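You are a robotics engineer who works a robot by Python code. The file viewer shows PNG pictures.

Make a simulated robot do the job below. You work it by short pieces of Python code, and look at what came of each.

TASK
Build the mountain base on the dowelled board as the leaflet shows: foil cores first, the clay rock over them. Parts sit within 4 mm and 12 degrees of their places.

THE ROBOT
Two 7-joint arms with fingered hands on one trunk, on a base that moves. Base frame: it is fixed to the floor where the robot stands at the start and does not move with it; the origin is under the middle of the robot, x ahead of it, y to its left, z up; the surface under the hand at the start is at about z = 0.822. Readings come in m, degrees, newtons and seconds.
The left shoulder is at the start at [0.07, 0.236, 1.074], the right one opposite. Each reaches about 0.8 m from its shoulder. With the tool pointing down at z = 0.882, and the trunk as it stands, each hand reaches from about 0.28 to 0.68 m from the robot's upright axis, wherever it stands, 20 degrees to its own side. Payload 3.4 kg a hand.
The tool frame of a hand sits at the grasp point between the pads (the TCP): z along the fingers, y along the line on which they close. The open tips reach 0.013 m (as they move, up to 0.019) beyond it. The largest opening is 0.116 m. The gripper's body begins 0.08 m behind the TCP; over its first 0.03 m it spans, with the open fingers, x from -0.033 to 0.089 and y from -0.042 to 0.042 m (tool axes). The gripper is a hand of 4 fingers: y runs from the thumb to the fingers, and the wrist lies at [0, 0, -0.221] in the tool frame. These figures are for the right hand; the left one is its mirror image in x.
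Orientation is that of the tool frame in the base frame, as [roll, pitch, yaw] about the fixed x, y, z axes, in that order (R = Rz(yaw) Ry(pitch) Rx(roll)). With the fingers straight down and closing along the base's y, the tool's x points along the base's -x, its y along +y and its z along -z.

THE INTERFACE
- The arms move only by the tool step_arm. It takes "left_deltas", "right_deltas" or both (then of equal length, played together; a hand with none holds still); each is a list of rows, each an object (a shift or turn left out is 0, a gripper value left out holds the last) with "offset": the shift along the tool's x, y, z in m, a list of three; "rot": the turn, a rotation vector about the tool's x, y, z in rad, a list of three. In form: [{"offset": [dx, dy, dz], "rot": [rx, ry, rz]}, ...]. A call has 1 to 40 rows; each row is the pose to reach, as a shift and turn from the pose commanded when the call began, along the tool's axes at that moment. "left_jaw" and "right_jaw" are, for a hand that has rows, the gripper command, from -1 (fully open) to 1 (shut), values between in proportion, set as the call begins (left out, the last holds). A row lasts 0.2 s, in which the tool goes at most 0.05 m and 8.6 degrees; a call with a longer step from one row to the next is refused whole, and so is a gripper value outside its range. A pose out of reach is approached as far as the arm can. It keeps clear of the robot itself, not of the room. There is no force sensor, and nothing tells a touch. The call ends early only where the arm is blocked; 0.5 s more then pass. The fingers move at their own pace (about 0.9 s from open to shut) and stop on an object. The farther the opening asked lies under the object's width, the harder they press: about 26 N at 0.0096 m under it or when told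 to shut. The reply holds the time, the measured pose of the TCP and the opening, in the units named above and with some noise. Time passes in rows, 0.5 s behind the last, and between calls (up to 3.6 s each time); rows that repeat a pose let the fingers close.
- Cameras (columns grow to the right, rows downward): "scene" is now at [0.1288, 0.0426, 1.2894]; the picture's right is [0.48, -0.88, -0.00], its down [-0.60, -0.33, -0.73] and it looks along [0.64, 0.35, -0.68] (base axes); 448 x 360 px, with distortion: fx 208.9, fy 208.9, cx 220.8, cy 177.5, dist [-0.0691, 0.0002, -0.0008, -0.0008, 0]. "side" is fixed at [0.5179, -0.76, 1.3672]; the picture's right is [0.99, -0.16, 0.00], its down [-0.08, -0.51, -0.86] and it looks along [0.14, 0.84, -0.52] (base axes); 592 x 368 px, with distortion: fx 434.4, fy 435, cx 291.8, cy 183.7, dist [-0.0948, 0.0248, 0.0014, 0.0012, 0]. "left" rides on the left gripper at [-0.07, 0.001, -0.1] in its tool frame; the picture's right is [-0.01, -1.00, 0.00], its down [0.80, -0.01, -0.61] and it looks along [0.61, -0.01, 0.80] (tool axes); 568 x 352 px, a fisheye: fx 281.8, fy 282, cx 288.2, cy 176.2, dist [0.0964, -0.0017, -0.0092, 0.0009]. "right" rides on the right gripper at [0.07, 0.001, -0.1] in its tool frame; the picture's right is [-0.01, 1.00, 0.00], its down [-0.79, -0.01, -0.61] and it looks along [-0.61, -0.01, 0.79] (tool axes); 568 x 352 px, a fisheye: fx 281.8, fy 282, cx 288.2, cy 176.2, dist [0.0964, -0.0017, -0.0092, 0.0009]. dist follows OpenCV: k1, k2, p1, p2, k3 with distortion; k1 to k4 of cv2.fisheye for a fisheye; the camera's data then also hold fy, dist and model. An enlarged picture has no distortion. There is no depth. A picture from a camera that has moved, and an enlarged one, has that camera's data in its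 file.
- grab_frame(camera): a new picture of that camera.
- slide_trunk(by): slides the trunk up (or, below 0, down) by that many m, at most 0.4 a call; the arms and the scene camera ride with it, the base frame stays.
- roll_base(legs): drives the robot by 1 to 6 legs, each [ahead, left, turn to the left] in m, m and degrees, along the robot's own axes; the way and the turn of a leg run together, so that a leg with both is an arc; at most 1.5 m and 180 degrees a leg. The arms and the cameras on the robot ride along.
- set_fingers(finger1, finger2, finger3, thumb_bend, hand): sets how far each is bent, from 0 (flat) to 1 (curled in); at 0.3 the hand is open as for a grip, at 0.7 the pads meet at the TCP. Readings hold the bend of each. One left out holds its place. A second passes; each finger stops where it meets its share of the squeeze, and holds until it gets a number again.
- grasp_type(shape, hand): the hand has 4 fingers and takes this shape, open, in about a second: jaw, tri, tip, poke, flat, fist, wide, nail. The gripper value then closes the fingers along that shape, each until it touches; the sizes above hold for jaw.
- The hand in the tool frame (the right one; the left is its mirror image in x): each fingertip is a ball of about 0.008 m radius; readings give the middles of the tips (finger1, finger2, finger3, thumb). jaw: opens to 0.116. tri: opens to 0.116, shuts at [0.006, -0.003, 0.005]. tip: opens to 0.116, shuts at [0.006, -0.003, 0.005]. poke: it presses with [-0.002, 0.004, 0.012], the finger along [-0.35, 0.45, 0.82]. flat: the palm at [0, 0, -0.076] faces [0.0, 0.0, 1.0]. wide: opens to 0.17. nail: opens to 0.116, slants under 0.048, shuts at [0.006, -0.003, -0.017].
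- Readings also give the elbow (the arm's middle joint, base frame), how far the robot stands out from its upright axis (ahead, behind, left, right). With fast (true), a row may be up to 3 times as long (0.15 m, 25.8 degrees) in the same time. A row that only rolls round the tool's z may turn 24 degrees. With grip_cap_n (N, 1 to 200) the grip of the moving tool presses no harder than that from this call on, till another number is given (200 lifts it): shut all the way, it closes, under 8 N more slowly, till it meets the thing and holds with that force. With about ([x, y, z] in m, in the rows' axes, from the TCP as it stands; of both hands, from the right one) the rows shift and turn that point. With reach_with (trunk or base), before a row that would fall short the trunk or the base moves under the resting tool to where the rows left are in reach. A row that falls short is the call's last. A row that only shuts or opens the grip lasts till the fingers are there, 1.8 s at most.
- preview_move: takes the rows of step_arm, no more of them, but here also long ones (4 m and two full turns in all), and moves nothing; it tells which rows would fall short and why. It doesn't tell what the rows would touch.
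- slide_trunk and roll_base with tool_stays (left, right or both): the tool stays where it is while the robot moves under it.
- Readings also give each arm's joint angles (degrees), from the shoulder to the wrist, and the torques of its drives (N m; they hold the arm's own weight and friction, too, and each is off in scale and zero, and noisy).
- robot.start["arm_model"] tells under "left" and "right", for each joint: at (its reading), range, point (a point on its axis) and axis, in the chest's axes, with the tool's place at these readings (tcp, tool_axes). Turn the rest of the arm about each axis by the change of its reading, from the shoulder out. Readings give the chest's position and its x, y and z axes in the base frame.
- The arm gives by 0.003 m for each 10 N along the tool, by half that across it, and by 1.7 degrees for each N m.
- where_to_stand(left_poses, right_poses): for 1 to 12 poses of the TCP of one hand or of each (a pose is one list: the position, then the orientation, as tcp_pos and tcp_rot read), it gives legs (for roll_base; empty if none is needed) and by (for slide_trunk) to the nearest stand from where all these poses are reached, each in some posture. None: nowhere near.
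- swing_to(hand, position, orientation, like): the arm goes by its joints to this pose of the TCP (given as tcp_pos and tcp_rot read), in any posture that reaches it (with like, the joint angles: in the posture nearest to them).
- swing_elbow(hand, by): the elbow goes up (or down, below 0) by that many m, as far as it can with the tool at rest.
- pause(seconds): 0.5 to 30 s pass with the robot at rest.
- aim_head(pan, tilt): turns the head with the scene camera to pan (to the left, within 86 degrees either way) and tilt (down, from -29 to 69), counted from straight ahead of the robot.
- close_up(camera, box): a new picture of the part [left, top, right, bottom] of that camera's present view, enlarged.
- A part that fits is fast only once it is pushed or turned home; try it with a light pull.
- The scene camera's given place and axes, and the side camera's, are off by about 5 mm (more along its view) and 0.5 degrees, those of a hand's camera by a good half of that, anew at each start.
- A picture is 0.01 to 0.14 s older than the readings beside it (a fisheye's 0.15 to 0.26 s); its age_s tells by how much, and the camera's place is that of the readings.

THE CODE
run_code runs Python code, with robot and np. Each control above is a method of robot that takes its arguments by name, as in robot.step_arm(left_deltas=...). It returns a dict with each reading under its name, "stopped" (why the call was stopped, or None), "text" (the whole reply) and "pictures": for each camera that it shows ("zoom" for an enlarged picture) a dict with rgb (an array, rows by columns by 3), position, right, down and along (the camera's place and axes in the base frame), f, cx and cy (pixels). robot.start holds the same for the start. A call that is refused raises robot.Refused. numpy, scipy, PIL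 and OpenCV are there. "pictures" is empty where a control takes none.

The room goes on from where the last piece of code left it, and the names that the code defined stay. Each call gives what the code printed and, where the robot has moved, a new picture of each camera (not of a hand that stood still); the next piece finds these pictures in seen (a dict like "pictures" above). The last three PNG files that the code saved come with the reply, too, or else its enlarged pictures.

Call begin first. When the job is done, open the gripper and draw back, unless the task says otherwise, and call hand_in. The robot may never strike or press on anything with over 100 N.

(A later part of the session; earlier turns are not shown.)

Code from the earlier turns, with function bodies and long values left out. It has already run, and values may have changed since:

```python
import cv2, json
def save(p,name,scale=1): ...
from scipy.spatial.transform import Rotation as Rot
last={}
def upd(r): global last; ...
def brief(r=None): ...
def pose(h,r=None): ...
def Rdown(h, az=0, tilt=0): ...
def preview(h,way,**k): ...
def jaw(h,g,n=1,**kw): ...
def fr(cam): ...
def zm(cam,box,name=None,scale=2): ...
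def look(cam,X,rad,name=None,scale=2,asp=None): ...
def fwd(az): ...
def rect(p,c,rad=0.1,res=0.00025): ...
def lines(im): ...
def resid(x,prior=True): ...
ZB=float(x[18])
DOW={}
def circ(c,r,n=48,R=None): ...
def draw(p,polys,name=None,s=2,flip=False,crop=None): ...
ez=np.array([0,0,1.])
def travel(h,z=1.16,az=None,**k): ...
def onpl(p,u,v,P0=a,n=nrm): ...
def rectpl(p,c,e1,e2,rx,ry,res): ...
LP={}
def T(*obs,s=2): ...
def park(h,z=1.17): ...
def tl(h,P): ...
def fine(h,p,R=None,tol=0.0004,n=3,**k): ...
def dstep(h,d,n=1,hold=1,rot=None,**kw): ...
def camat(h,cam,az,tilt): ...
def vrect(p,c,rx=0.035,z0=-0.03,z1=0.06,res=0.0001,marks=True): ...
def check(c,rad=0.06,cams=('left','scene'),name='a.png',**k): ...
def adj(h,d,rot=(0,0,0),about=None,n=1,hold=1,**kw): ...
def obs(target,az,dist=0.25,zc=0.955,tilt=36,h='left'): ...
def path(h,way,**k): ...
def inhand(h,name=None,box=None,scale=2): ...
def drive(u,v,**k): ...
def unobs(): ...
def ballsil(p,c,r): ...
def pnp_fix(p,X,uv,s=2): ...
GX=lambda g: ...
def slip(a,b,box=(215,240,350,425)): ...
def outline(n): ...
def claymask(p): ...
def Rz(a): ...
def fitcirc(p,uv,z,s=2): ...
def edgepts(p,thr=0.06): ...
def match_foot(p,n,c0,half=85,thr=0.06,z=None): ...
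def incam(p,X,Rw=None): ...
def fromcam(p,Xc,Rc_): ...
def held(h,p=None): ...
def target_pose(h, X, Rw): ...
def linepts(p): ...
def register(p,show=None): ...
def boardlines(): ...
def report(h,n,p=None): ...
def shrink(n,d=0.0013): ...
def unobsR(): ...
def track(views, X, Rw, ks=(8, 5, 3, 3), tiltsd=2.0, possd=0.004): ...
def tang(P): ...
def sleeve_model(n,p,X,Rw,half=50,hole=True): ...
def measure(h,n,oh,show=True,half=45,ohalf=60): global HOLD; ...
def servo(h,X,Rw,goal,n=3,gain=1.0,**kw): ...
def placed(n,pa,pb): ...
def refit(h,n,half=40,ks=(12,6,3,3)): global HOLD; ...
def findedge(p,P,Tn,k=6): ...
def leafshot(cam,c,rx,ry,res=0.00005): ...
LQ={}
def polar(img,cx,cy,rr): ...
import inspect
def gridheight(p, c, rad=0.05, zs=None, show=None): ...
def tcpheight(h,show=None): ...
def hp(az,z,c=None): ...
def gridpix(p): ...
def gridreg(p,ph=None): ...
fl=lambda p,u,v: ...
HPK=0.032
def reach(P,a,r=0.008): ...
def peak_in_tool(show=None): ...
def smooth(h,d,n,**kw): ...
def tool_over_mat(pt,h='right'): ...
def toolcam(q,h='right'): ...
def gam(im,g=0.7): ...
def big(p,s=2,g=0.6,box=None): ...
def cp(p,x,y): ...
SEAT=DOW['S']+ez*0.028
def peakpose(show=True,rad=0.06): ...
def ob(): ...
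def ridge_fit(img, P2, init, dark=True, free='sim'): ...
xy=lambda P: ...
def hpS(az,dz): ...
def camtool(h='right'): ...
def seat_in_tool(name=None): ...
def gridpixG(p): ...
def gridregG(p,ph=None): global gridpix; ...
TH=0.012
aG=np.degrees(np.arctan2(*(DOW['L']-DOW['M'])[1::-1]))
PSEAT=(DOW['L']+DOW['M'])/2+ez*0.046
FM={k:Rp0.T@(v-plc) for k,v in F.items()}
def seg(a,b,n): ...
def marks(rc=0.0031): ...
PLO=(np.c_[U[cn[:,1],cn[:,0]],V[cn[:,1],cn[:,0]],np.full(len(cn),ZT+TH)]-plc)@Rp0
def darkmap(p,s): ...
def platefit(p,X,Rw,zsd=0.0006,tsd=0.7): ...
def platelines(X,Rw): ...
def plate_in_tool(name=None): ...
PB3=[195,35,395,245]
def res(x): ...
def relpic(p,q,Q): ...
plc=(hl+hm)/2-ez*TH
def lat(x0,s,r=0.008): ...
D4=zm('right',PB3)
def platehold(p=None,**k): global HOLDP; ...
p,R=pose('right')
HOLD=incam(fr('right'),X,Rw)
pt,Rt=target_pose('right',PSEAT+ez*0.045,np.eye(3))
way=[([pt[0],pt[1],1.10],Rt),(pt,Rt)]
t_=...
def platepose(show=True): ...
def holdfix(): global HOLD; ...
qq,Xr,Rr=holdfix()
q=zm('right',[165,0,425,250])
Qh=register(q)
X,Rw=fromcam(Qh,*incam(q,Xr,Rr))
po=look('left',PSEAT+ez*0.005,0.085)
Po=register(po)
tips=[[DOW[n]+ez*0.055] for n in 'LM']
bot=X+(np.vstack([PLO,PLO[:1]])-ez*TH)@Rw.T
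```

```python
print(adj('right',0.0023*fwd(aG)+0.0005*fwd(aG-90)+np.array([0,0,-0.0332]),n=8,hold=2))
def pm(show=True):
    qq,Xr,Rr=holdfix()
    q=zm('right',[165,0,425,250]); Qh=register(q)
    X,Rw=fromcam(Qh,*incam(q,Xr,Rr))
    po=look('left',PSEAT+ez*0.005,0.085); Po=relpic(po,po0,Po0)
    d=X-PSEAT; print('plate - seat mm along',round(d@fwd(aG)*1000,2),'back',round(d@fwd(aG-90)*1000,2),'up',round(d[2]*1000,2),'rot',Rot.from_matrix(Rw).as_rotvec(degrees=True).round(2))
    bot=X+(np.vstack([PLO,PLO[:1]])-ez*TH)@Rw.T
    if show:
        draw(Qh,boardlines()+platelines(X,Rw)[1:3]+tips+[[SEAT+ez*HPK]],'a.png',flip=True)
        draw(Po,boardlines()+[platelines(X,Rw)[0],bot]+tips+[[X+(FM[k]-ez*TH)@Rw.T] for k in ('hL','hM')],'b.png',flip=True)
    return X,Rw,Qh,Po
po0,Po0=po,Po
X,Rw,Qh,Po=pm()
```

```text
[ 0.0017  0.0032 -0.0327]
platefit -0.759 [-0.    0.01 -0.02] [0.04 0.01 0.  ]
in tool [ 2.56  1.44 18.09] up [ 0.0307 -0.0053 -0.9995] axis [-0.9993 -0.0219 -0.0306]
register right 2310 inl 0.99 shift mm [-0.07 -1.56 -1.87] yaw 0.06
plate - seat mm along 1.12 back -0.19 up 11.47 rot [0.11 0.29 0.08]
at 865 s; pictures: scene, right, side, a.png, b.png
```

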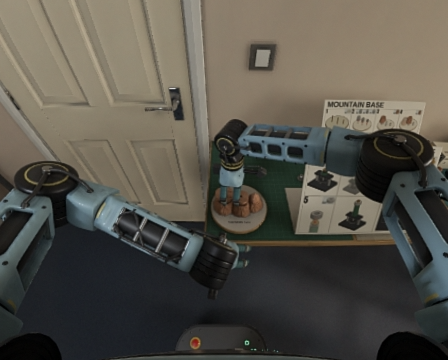

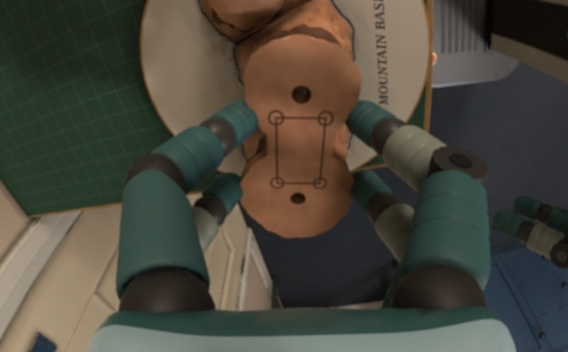

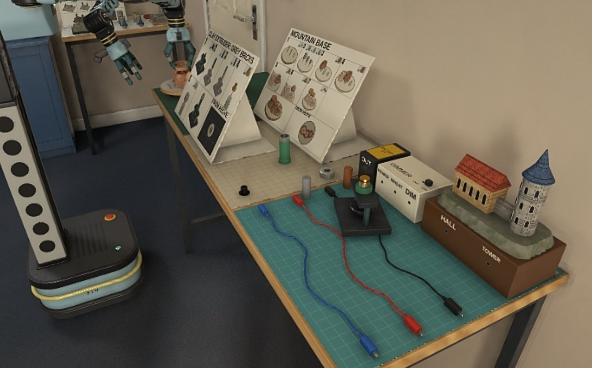

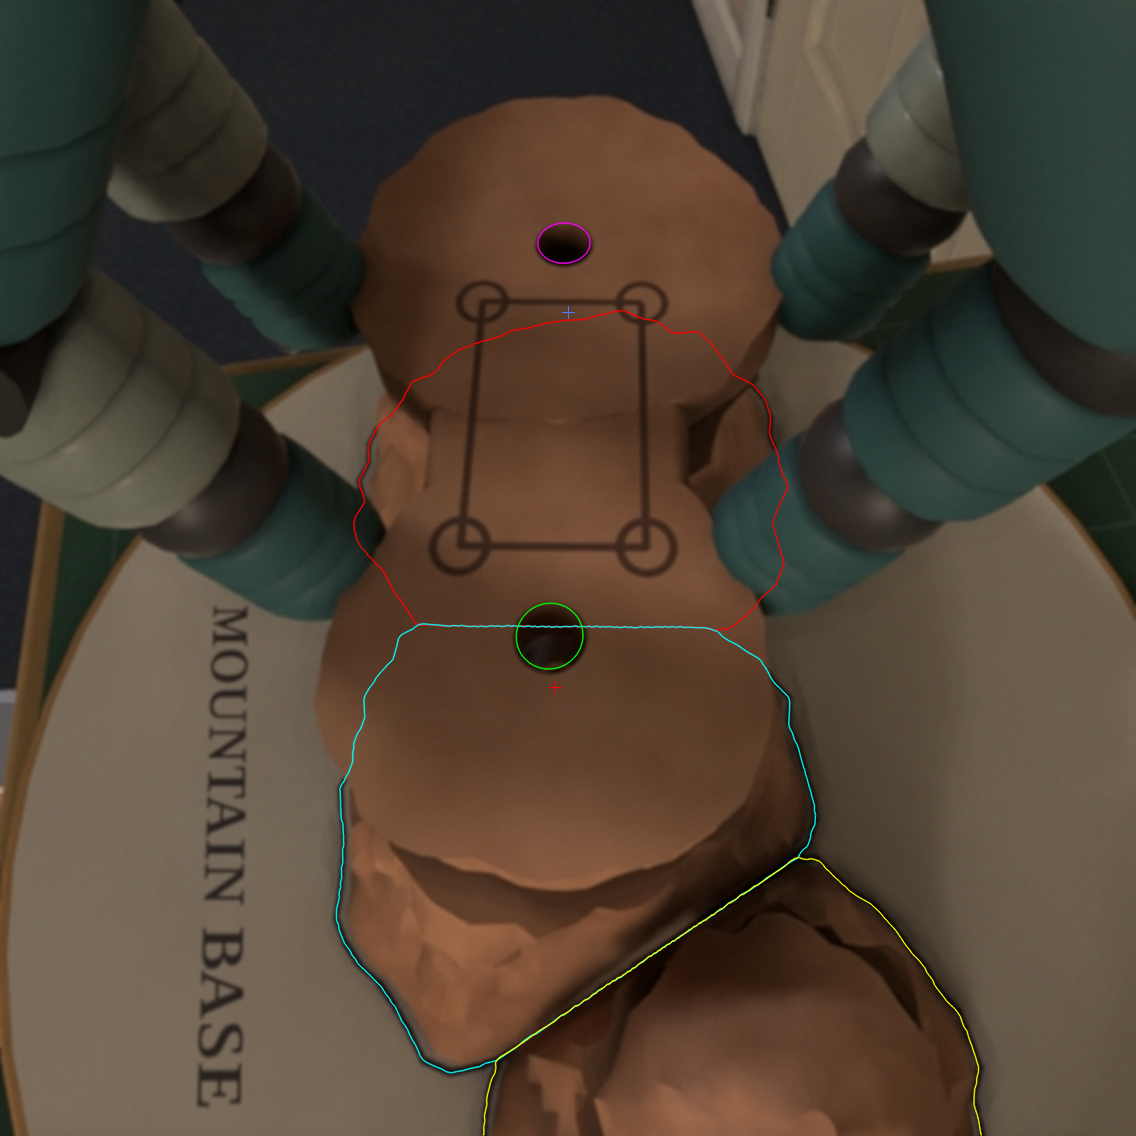

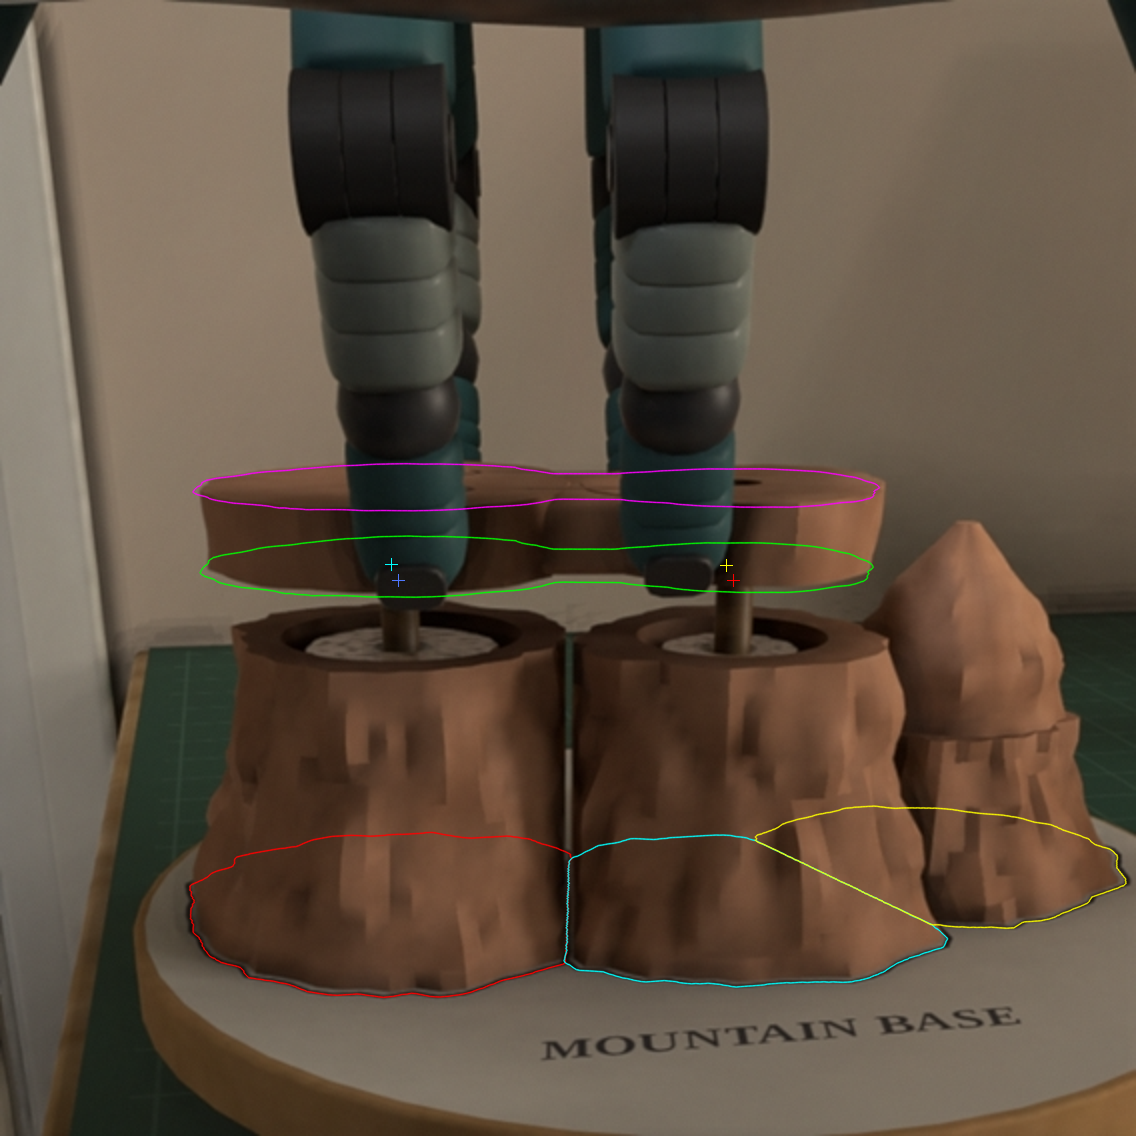

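```python
print(adj('right',-0.0003*fwd(aG)+0.0001*fwd(aG-90)+np.array([0,0,-0.0062]),n=5,hold=2))
X,Rw,Qh,Po=pm()
```

```text
[-0.0002 -0.0007 -0.0066]
platefit -0.77 [-0.   -0.02  0.03] [-0.01  0.01  0.01]
in tool [ 2.5   1.5  18.01] up [ 0.0313 -0.0055 -0.9995] axis [-0.9993 -0.0208 -0.0311]
register right 2298 inl 0.99 shift mm [-0.03 -0.33 -0.53] yaw 0.02
plate - seat mm along 0.85 back 0.03 up 5.88 rot [0.14 0.3  0.11]
at 866 s; pictures: scene, right, side, a.png, b.png
```

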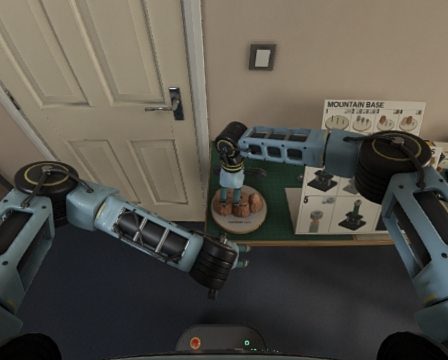

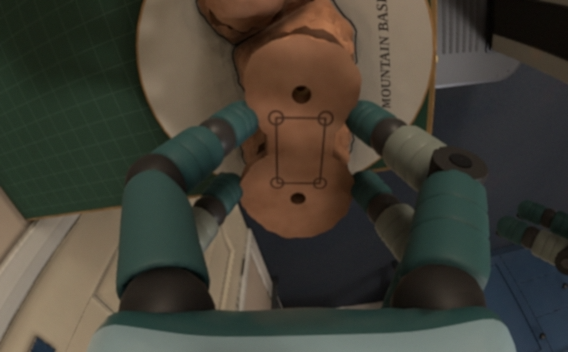

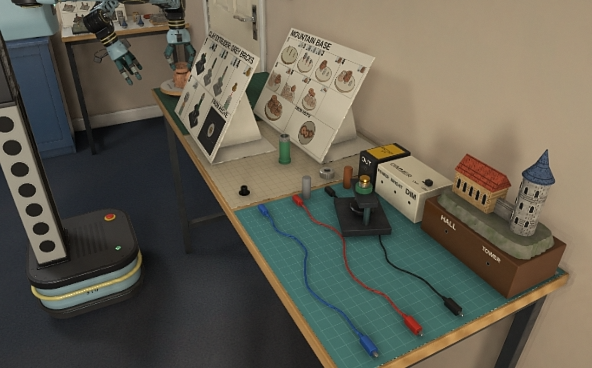

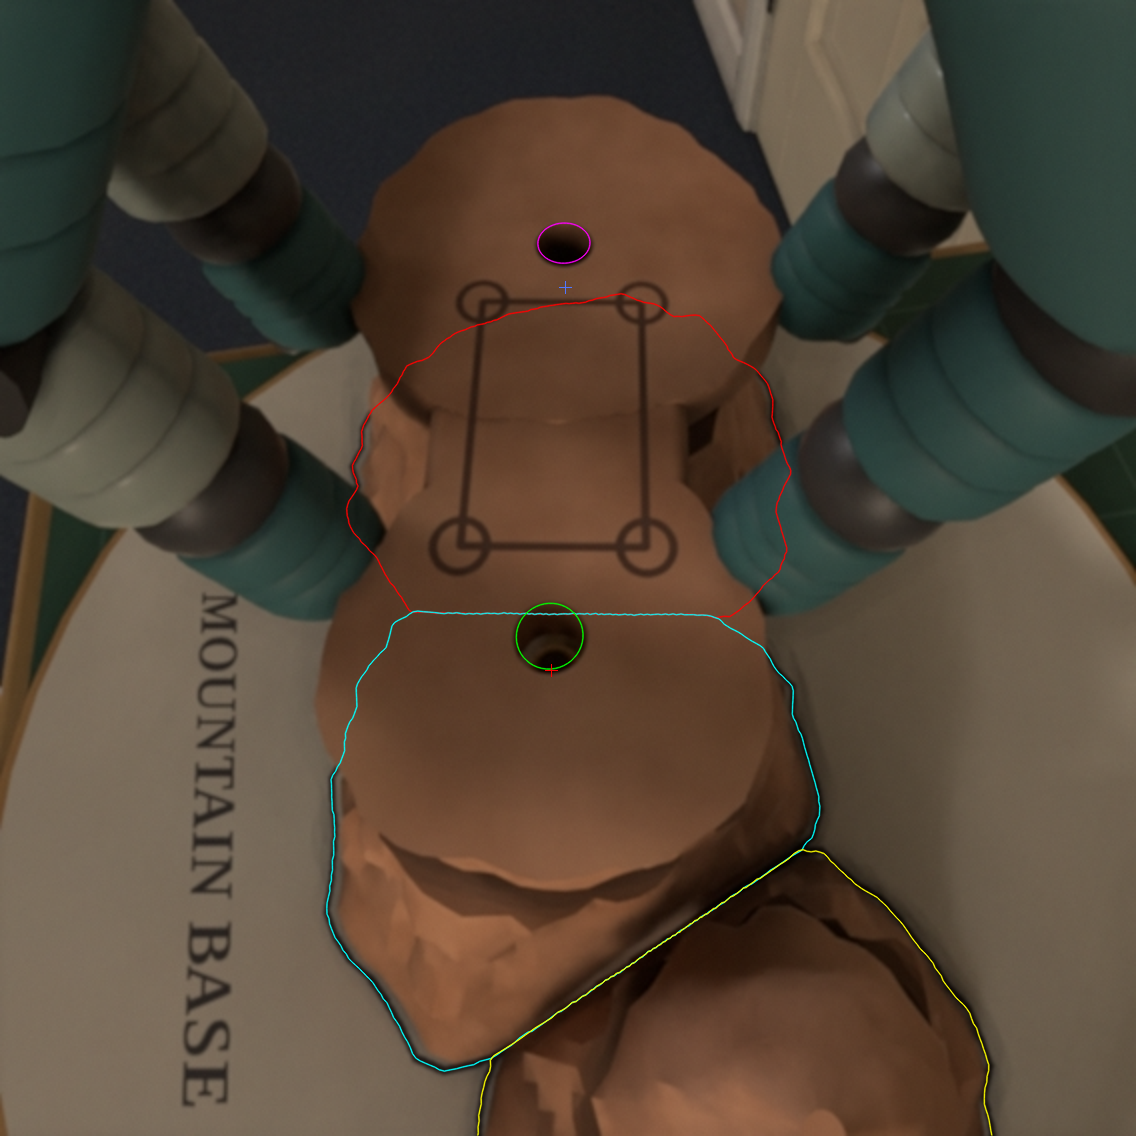

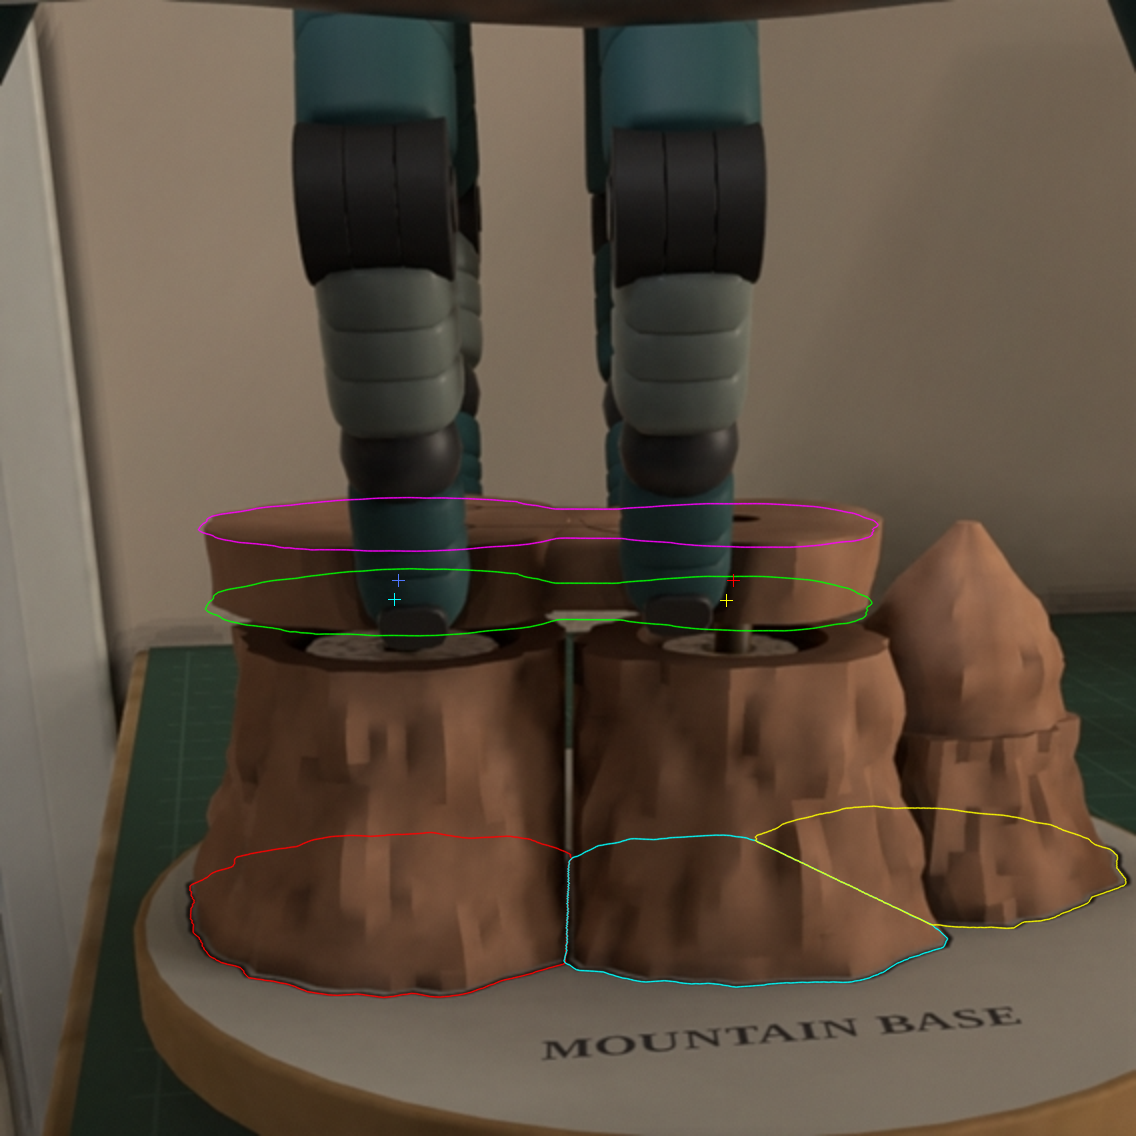

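```python
print(adj('right',-0.0002*fwd(aG)+np.array([0,0,-0.0066]),n=5,hold=2))
X,Rw,Qh,Po=pm()
save(gam(Po['rgb'][::-1,::-1]),'c.png',2)
```

```text
[-0.0015 -0.0008 -0.0063]
platefit -0.76 [ 0.   -0.02  0.1 ] [ 0.25 -0.08 -0.03]
in tool [ 2.51  1.67 17.9 ] up [ 0.0359 -0.0073 -0.9993] axis [-0.9991 -0.0232 -0.0357]
register right 2182 inl 1.0 shift mm [-0.6   0.86 -0.7 ] yaw 0.09
plate - seat mm along 0.24 back -0.49 up -0.19 rot [0.4  0.25 0.04]
at 868 s; pictures: scene, right, side, a.png, b.png, c.png
```

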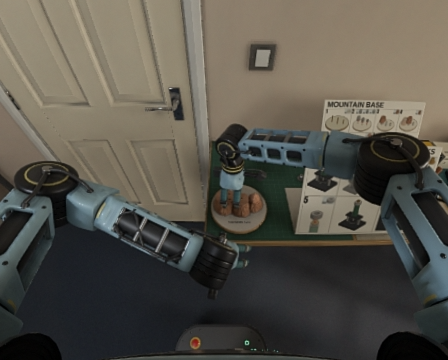

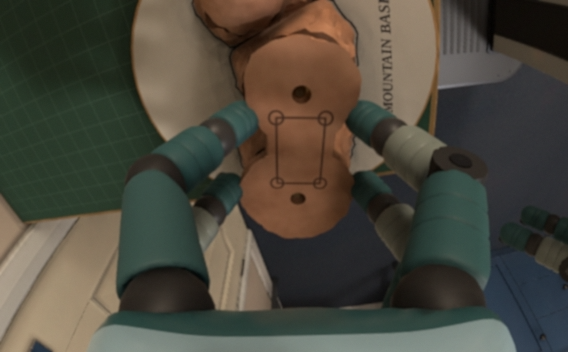

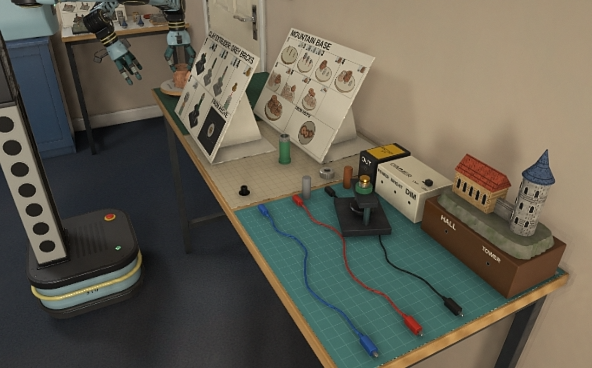

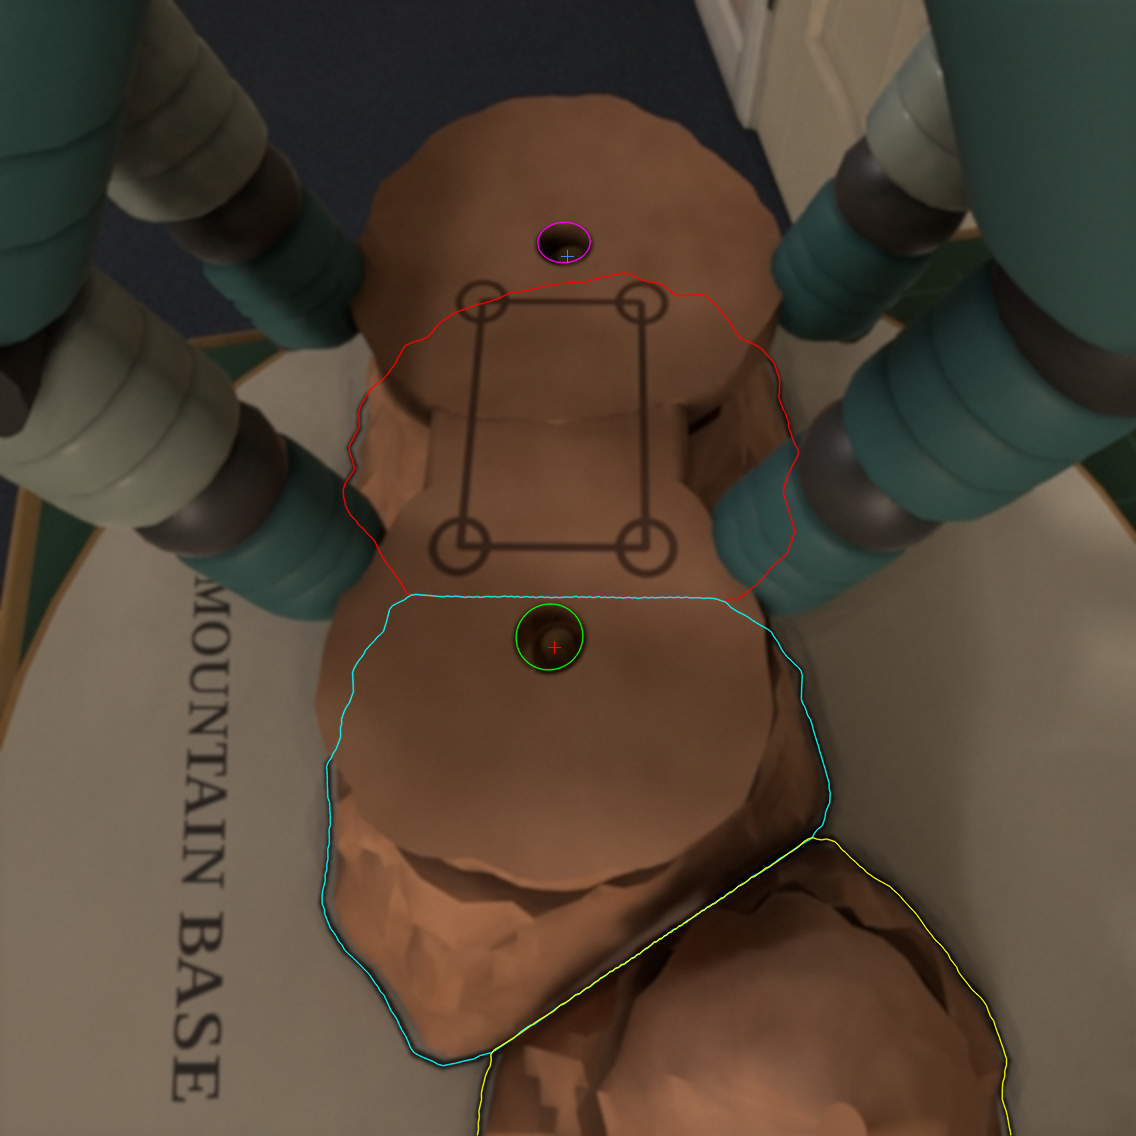

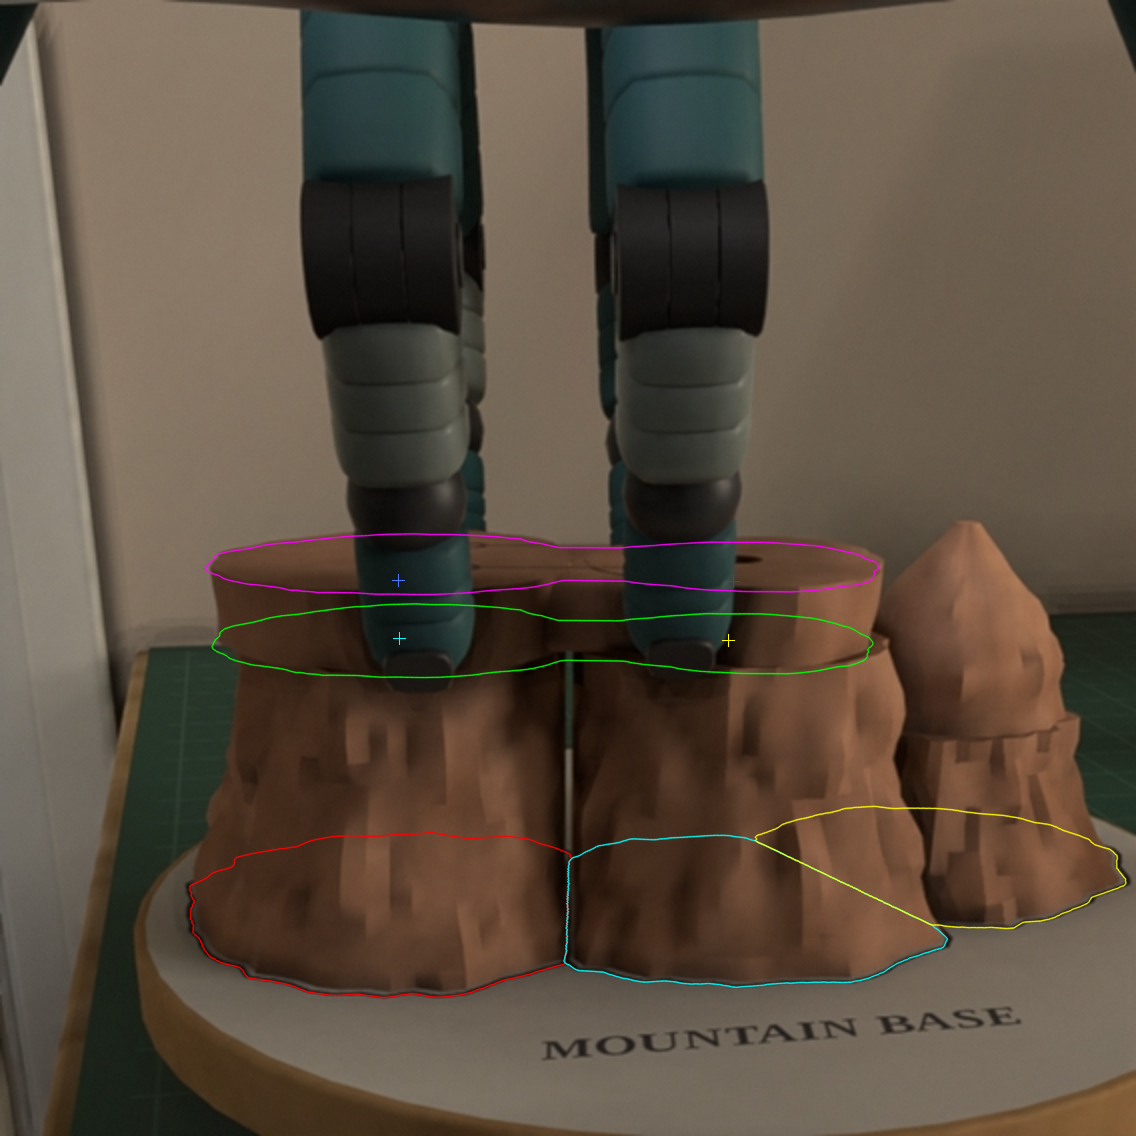

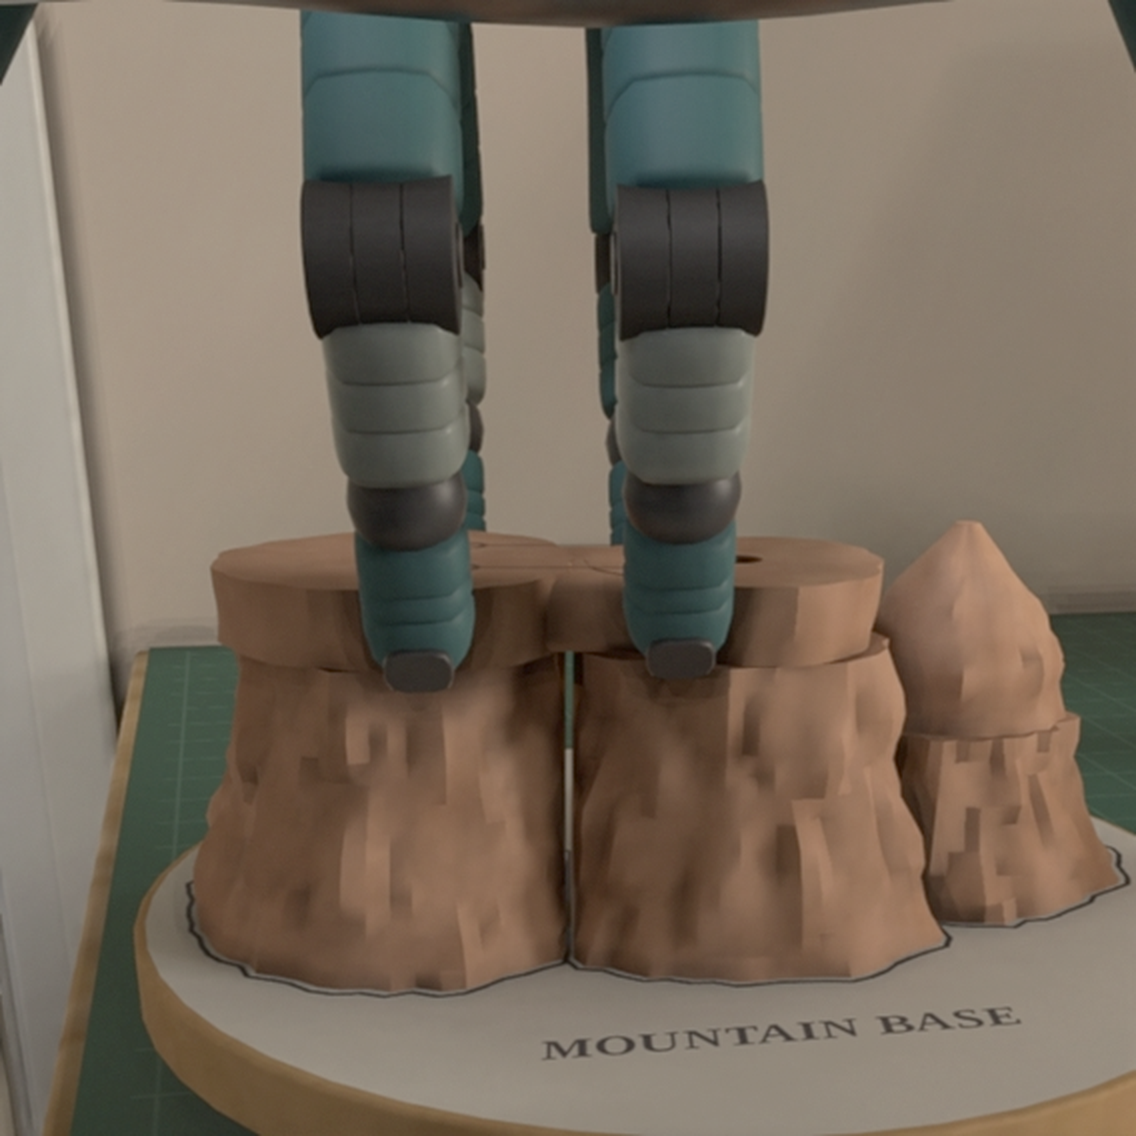

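```python
upd(robot.set_fingers(finger1=0.48,thumb_bend=0.51,finger2=0.44,finger3=0.45,hand='right')); print(last['right_fingertips'])
dstep('right',[0,0,0.02],n=4,hold=0); dstep('right',[0,0,0.06],n=3,hold=1); jaw('right',-1,n=3,grip_cap_n=200)
FF=relpic(look('left',PSEAT+np.array([0,-0.015,-0.008]),0.095),po0,Po0); save(gam(FF['rgb'][::-1,::-1]),'a.png',2)
w=[camat('right',[0.612,0.722,1.16],90,-14)]; t_=preview('right',w); print(w[0][0],t_[:100])
if 'every row' in t_:
    path('right',w,step=0.02); brief()
    FT=register(look('right',np.array([0.614,0.715,ZB+0.03]),0.10))
    X,Rw=platefit(FT,PSEAT,np.eye(3),zsd=0.002,tsd=1.0); d=X-PSEAT; print('plate off mm',(d*1000).round(2),Rot.from_matrix(Rw).as_rotvec(degrees=True).round(2))
    save(gam(rect(FT,np.array([0.614,0.715,ZB+0.04]),0.1,0.0002)),'b.png')
    save(gam(LQ['aw'][1]),'c.png')
```

```text
[[0.0188, 0.0399, 0.0041], [-0.0187, 0.046, 0.0054], [-0.0189, -0.0444, 0.0044], [0.0187, -0.0365, 0.0051]]
[0.612  0.7657 1.046 ] every row is in reach
right fingertips at the last pose, as now bent (base frame): [[0.293, 0.876, 1
t 873.8 stopped None base [-0.1414, 0.7646, 18.5] baseT [0.0978 0.7714] chest z 1.2531
  left T [0.4421 0.7677 0.9054] rpyT [-179.8  -26.1  -10.9] w 0.1159 q [77.2, 17.7, -111.1, 124.2, 39.4, -83.0, 14.5]
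  right T [0.612  0.7649 1.0462] rpyT [-179.8  -14.3  -90.3] w 0.1155 q [99.5, -0.1, -102.9, 62.8, -82.5, 95.6, 62.2]
register right 2706 inl 0.98 shift mm [ 0.21  1.84 -0.27] yaw 0.02
platefit -0.616 [-0.24  0.59  0.3 ] [ 0.23 -0.11  0.33]
plate off mm [-0.24  0.59  0.3 ] [ 0.23 -0.11  0.33]
at 874 s; pictures: scene, right, side, a.png, b.png, c.png
```

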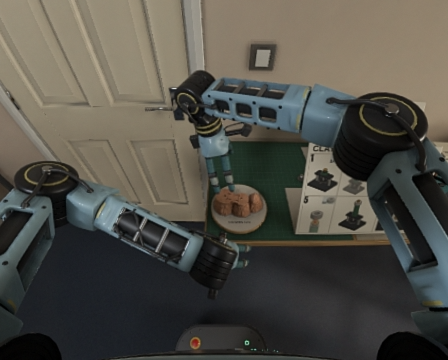

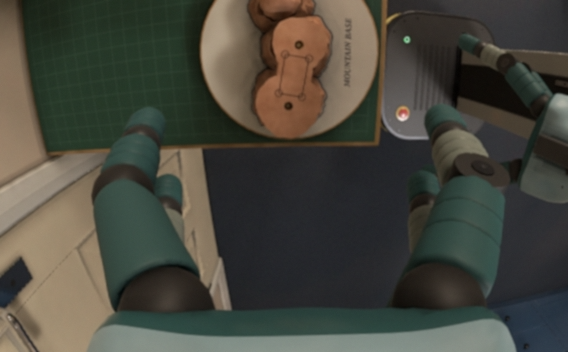

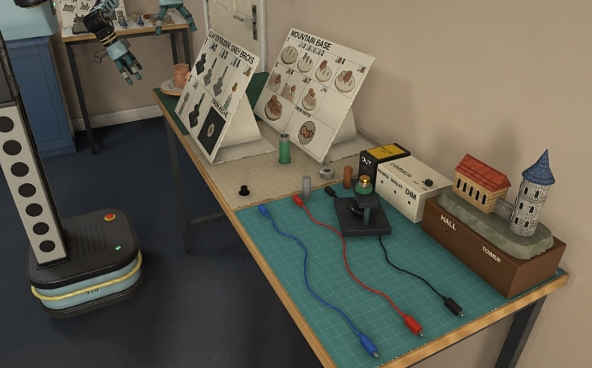

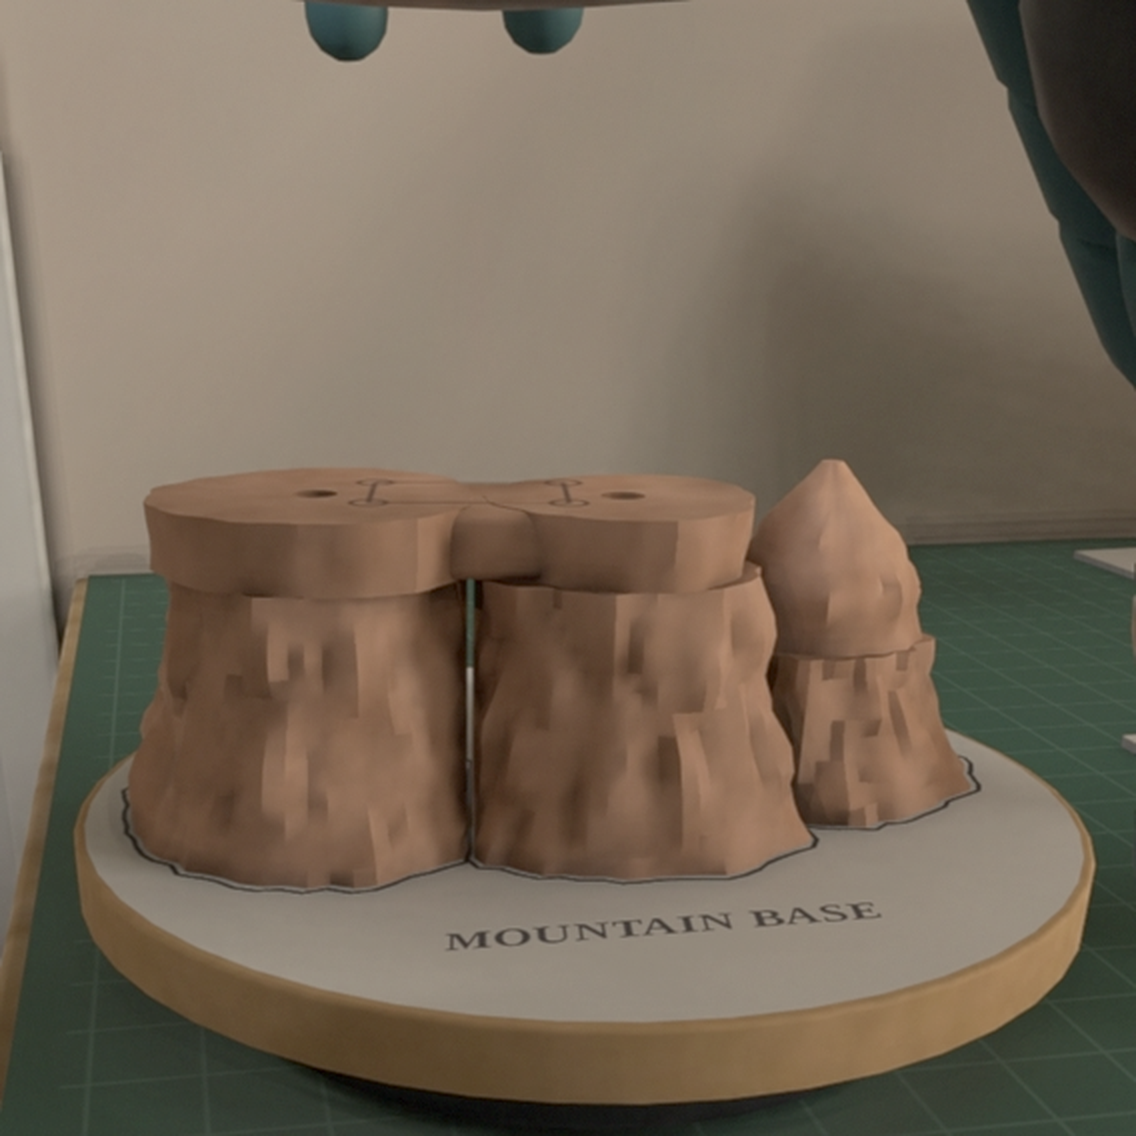

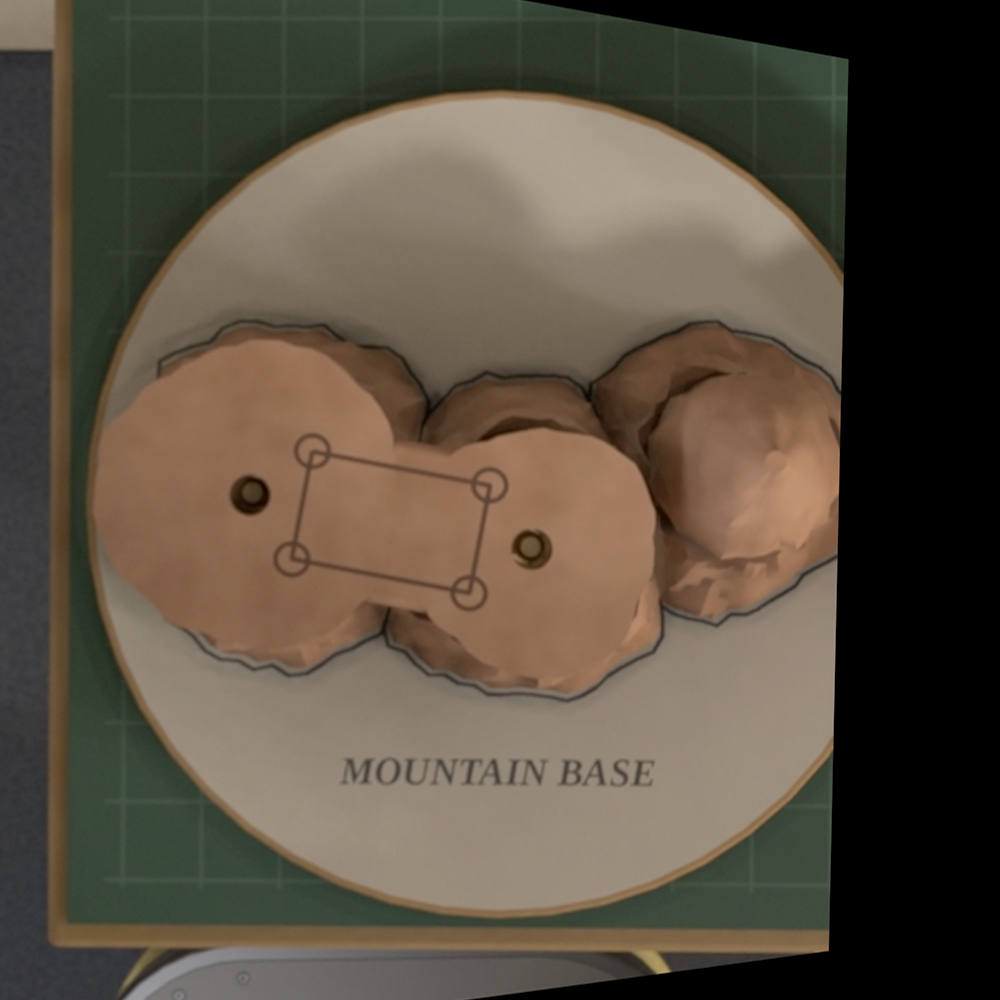

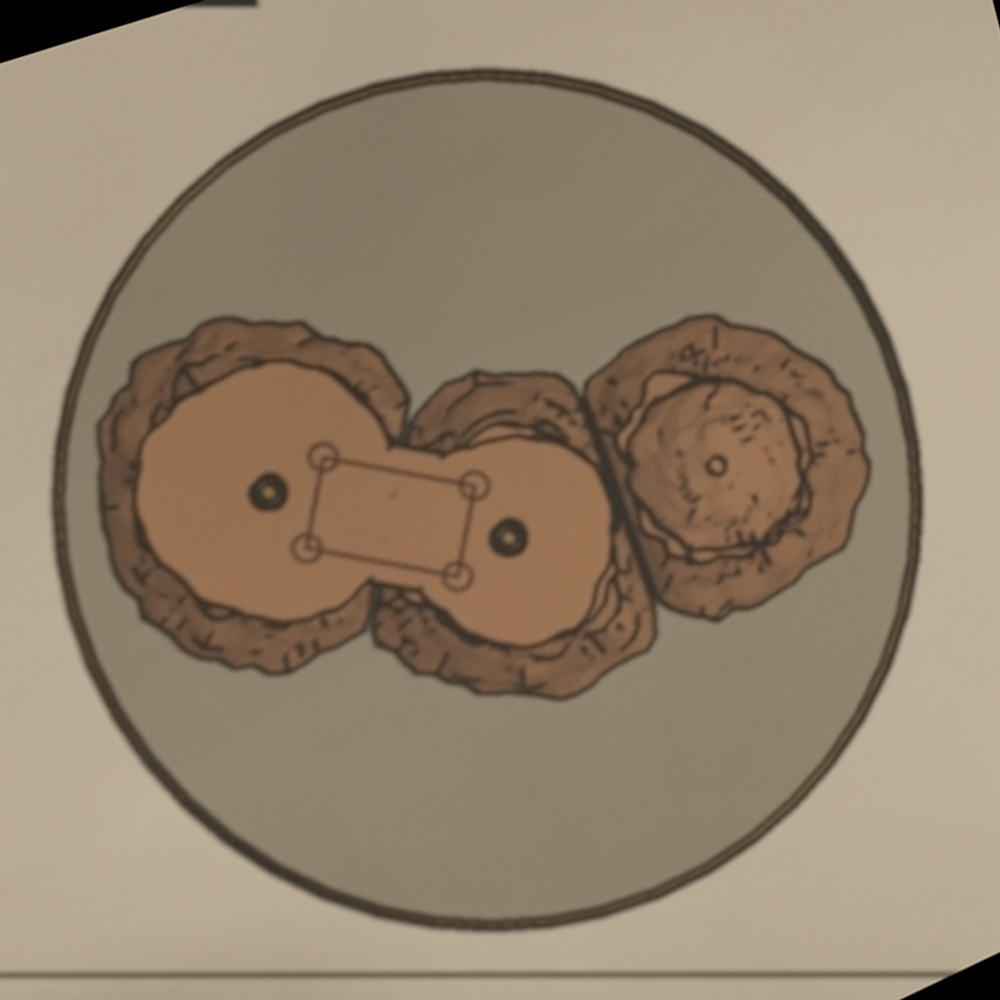

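```python
path('left',[([0.43,0.82,1.0],Rdown('left',-5,12)),([0.43,0.92,1.10],Rdown('left',0))],step=0.03); park('left')
path('right',[([0.56,0.70,1.17],Rdown('right',75))],step=0.03); park('right')
upd(robot.pause(seconds=3)); brief()
s0=robot.start['pictures']['side']['rgb']; s1=fr('side')['rgb']
save(np.vstack([s0,s1]),'a.png',2)
E=look('scene',np.array([0.614,0.713,ZB+0.02]),0.11); save(gam(E['rgb']),'b.png',2)
save(gam(cv2.resize(LP['final'][2],None,fx=0.7,fy=0.7,interpolation=cv2.INTER_AREA)),'c.png')
```

```text
t 887.3 stopped None base [-0.1414, 0.7646, 18.5] baseT [0.0978 0.7714] chest z 1.2592
  left T [0.4274 1.0717 1.1704] rpyT [179.9   0.    0.2] w 0.1159 q [95.2, 80.9, -67.3, 129.3, 109.0, -110.4, -38.6]
  right T [0.4262 0.4686 1.1688] rpyT [-179.7   -0.1 -119.7] w 0.1155 q [113.1, 84.0, -85.4, 130.8, -69.9, 108.8, 80.7]
at 887 s; pictures: scene, right, left, side, a.png, b.png, c.png
```

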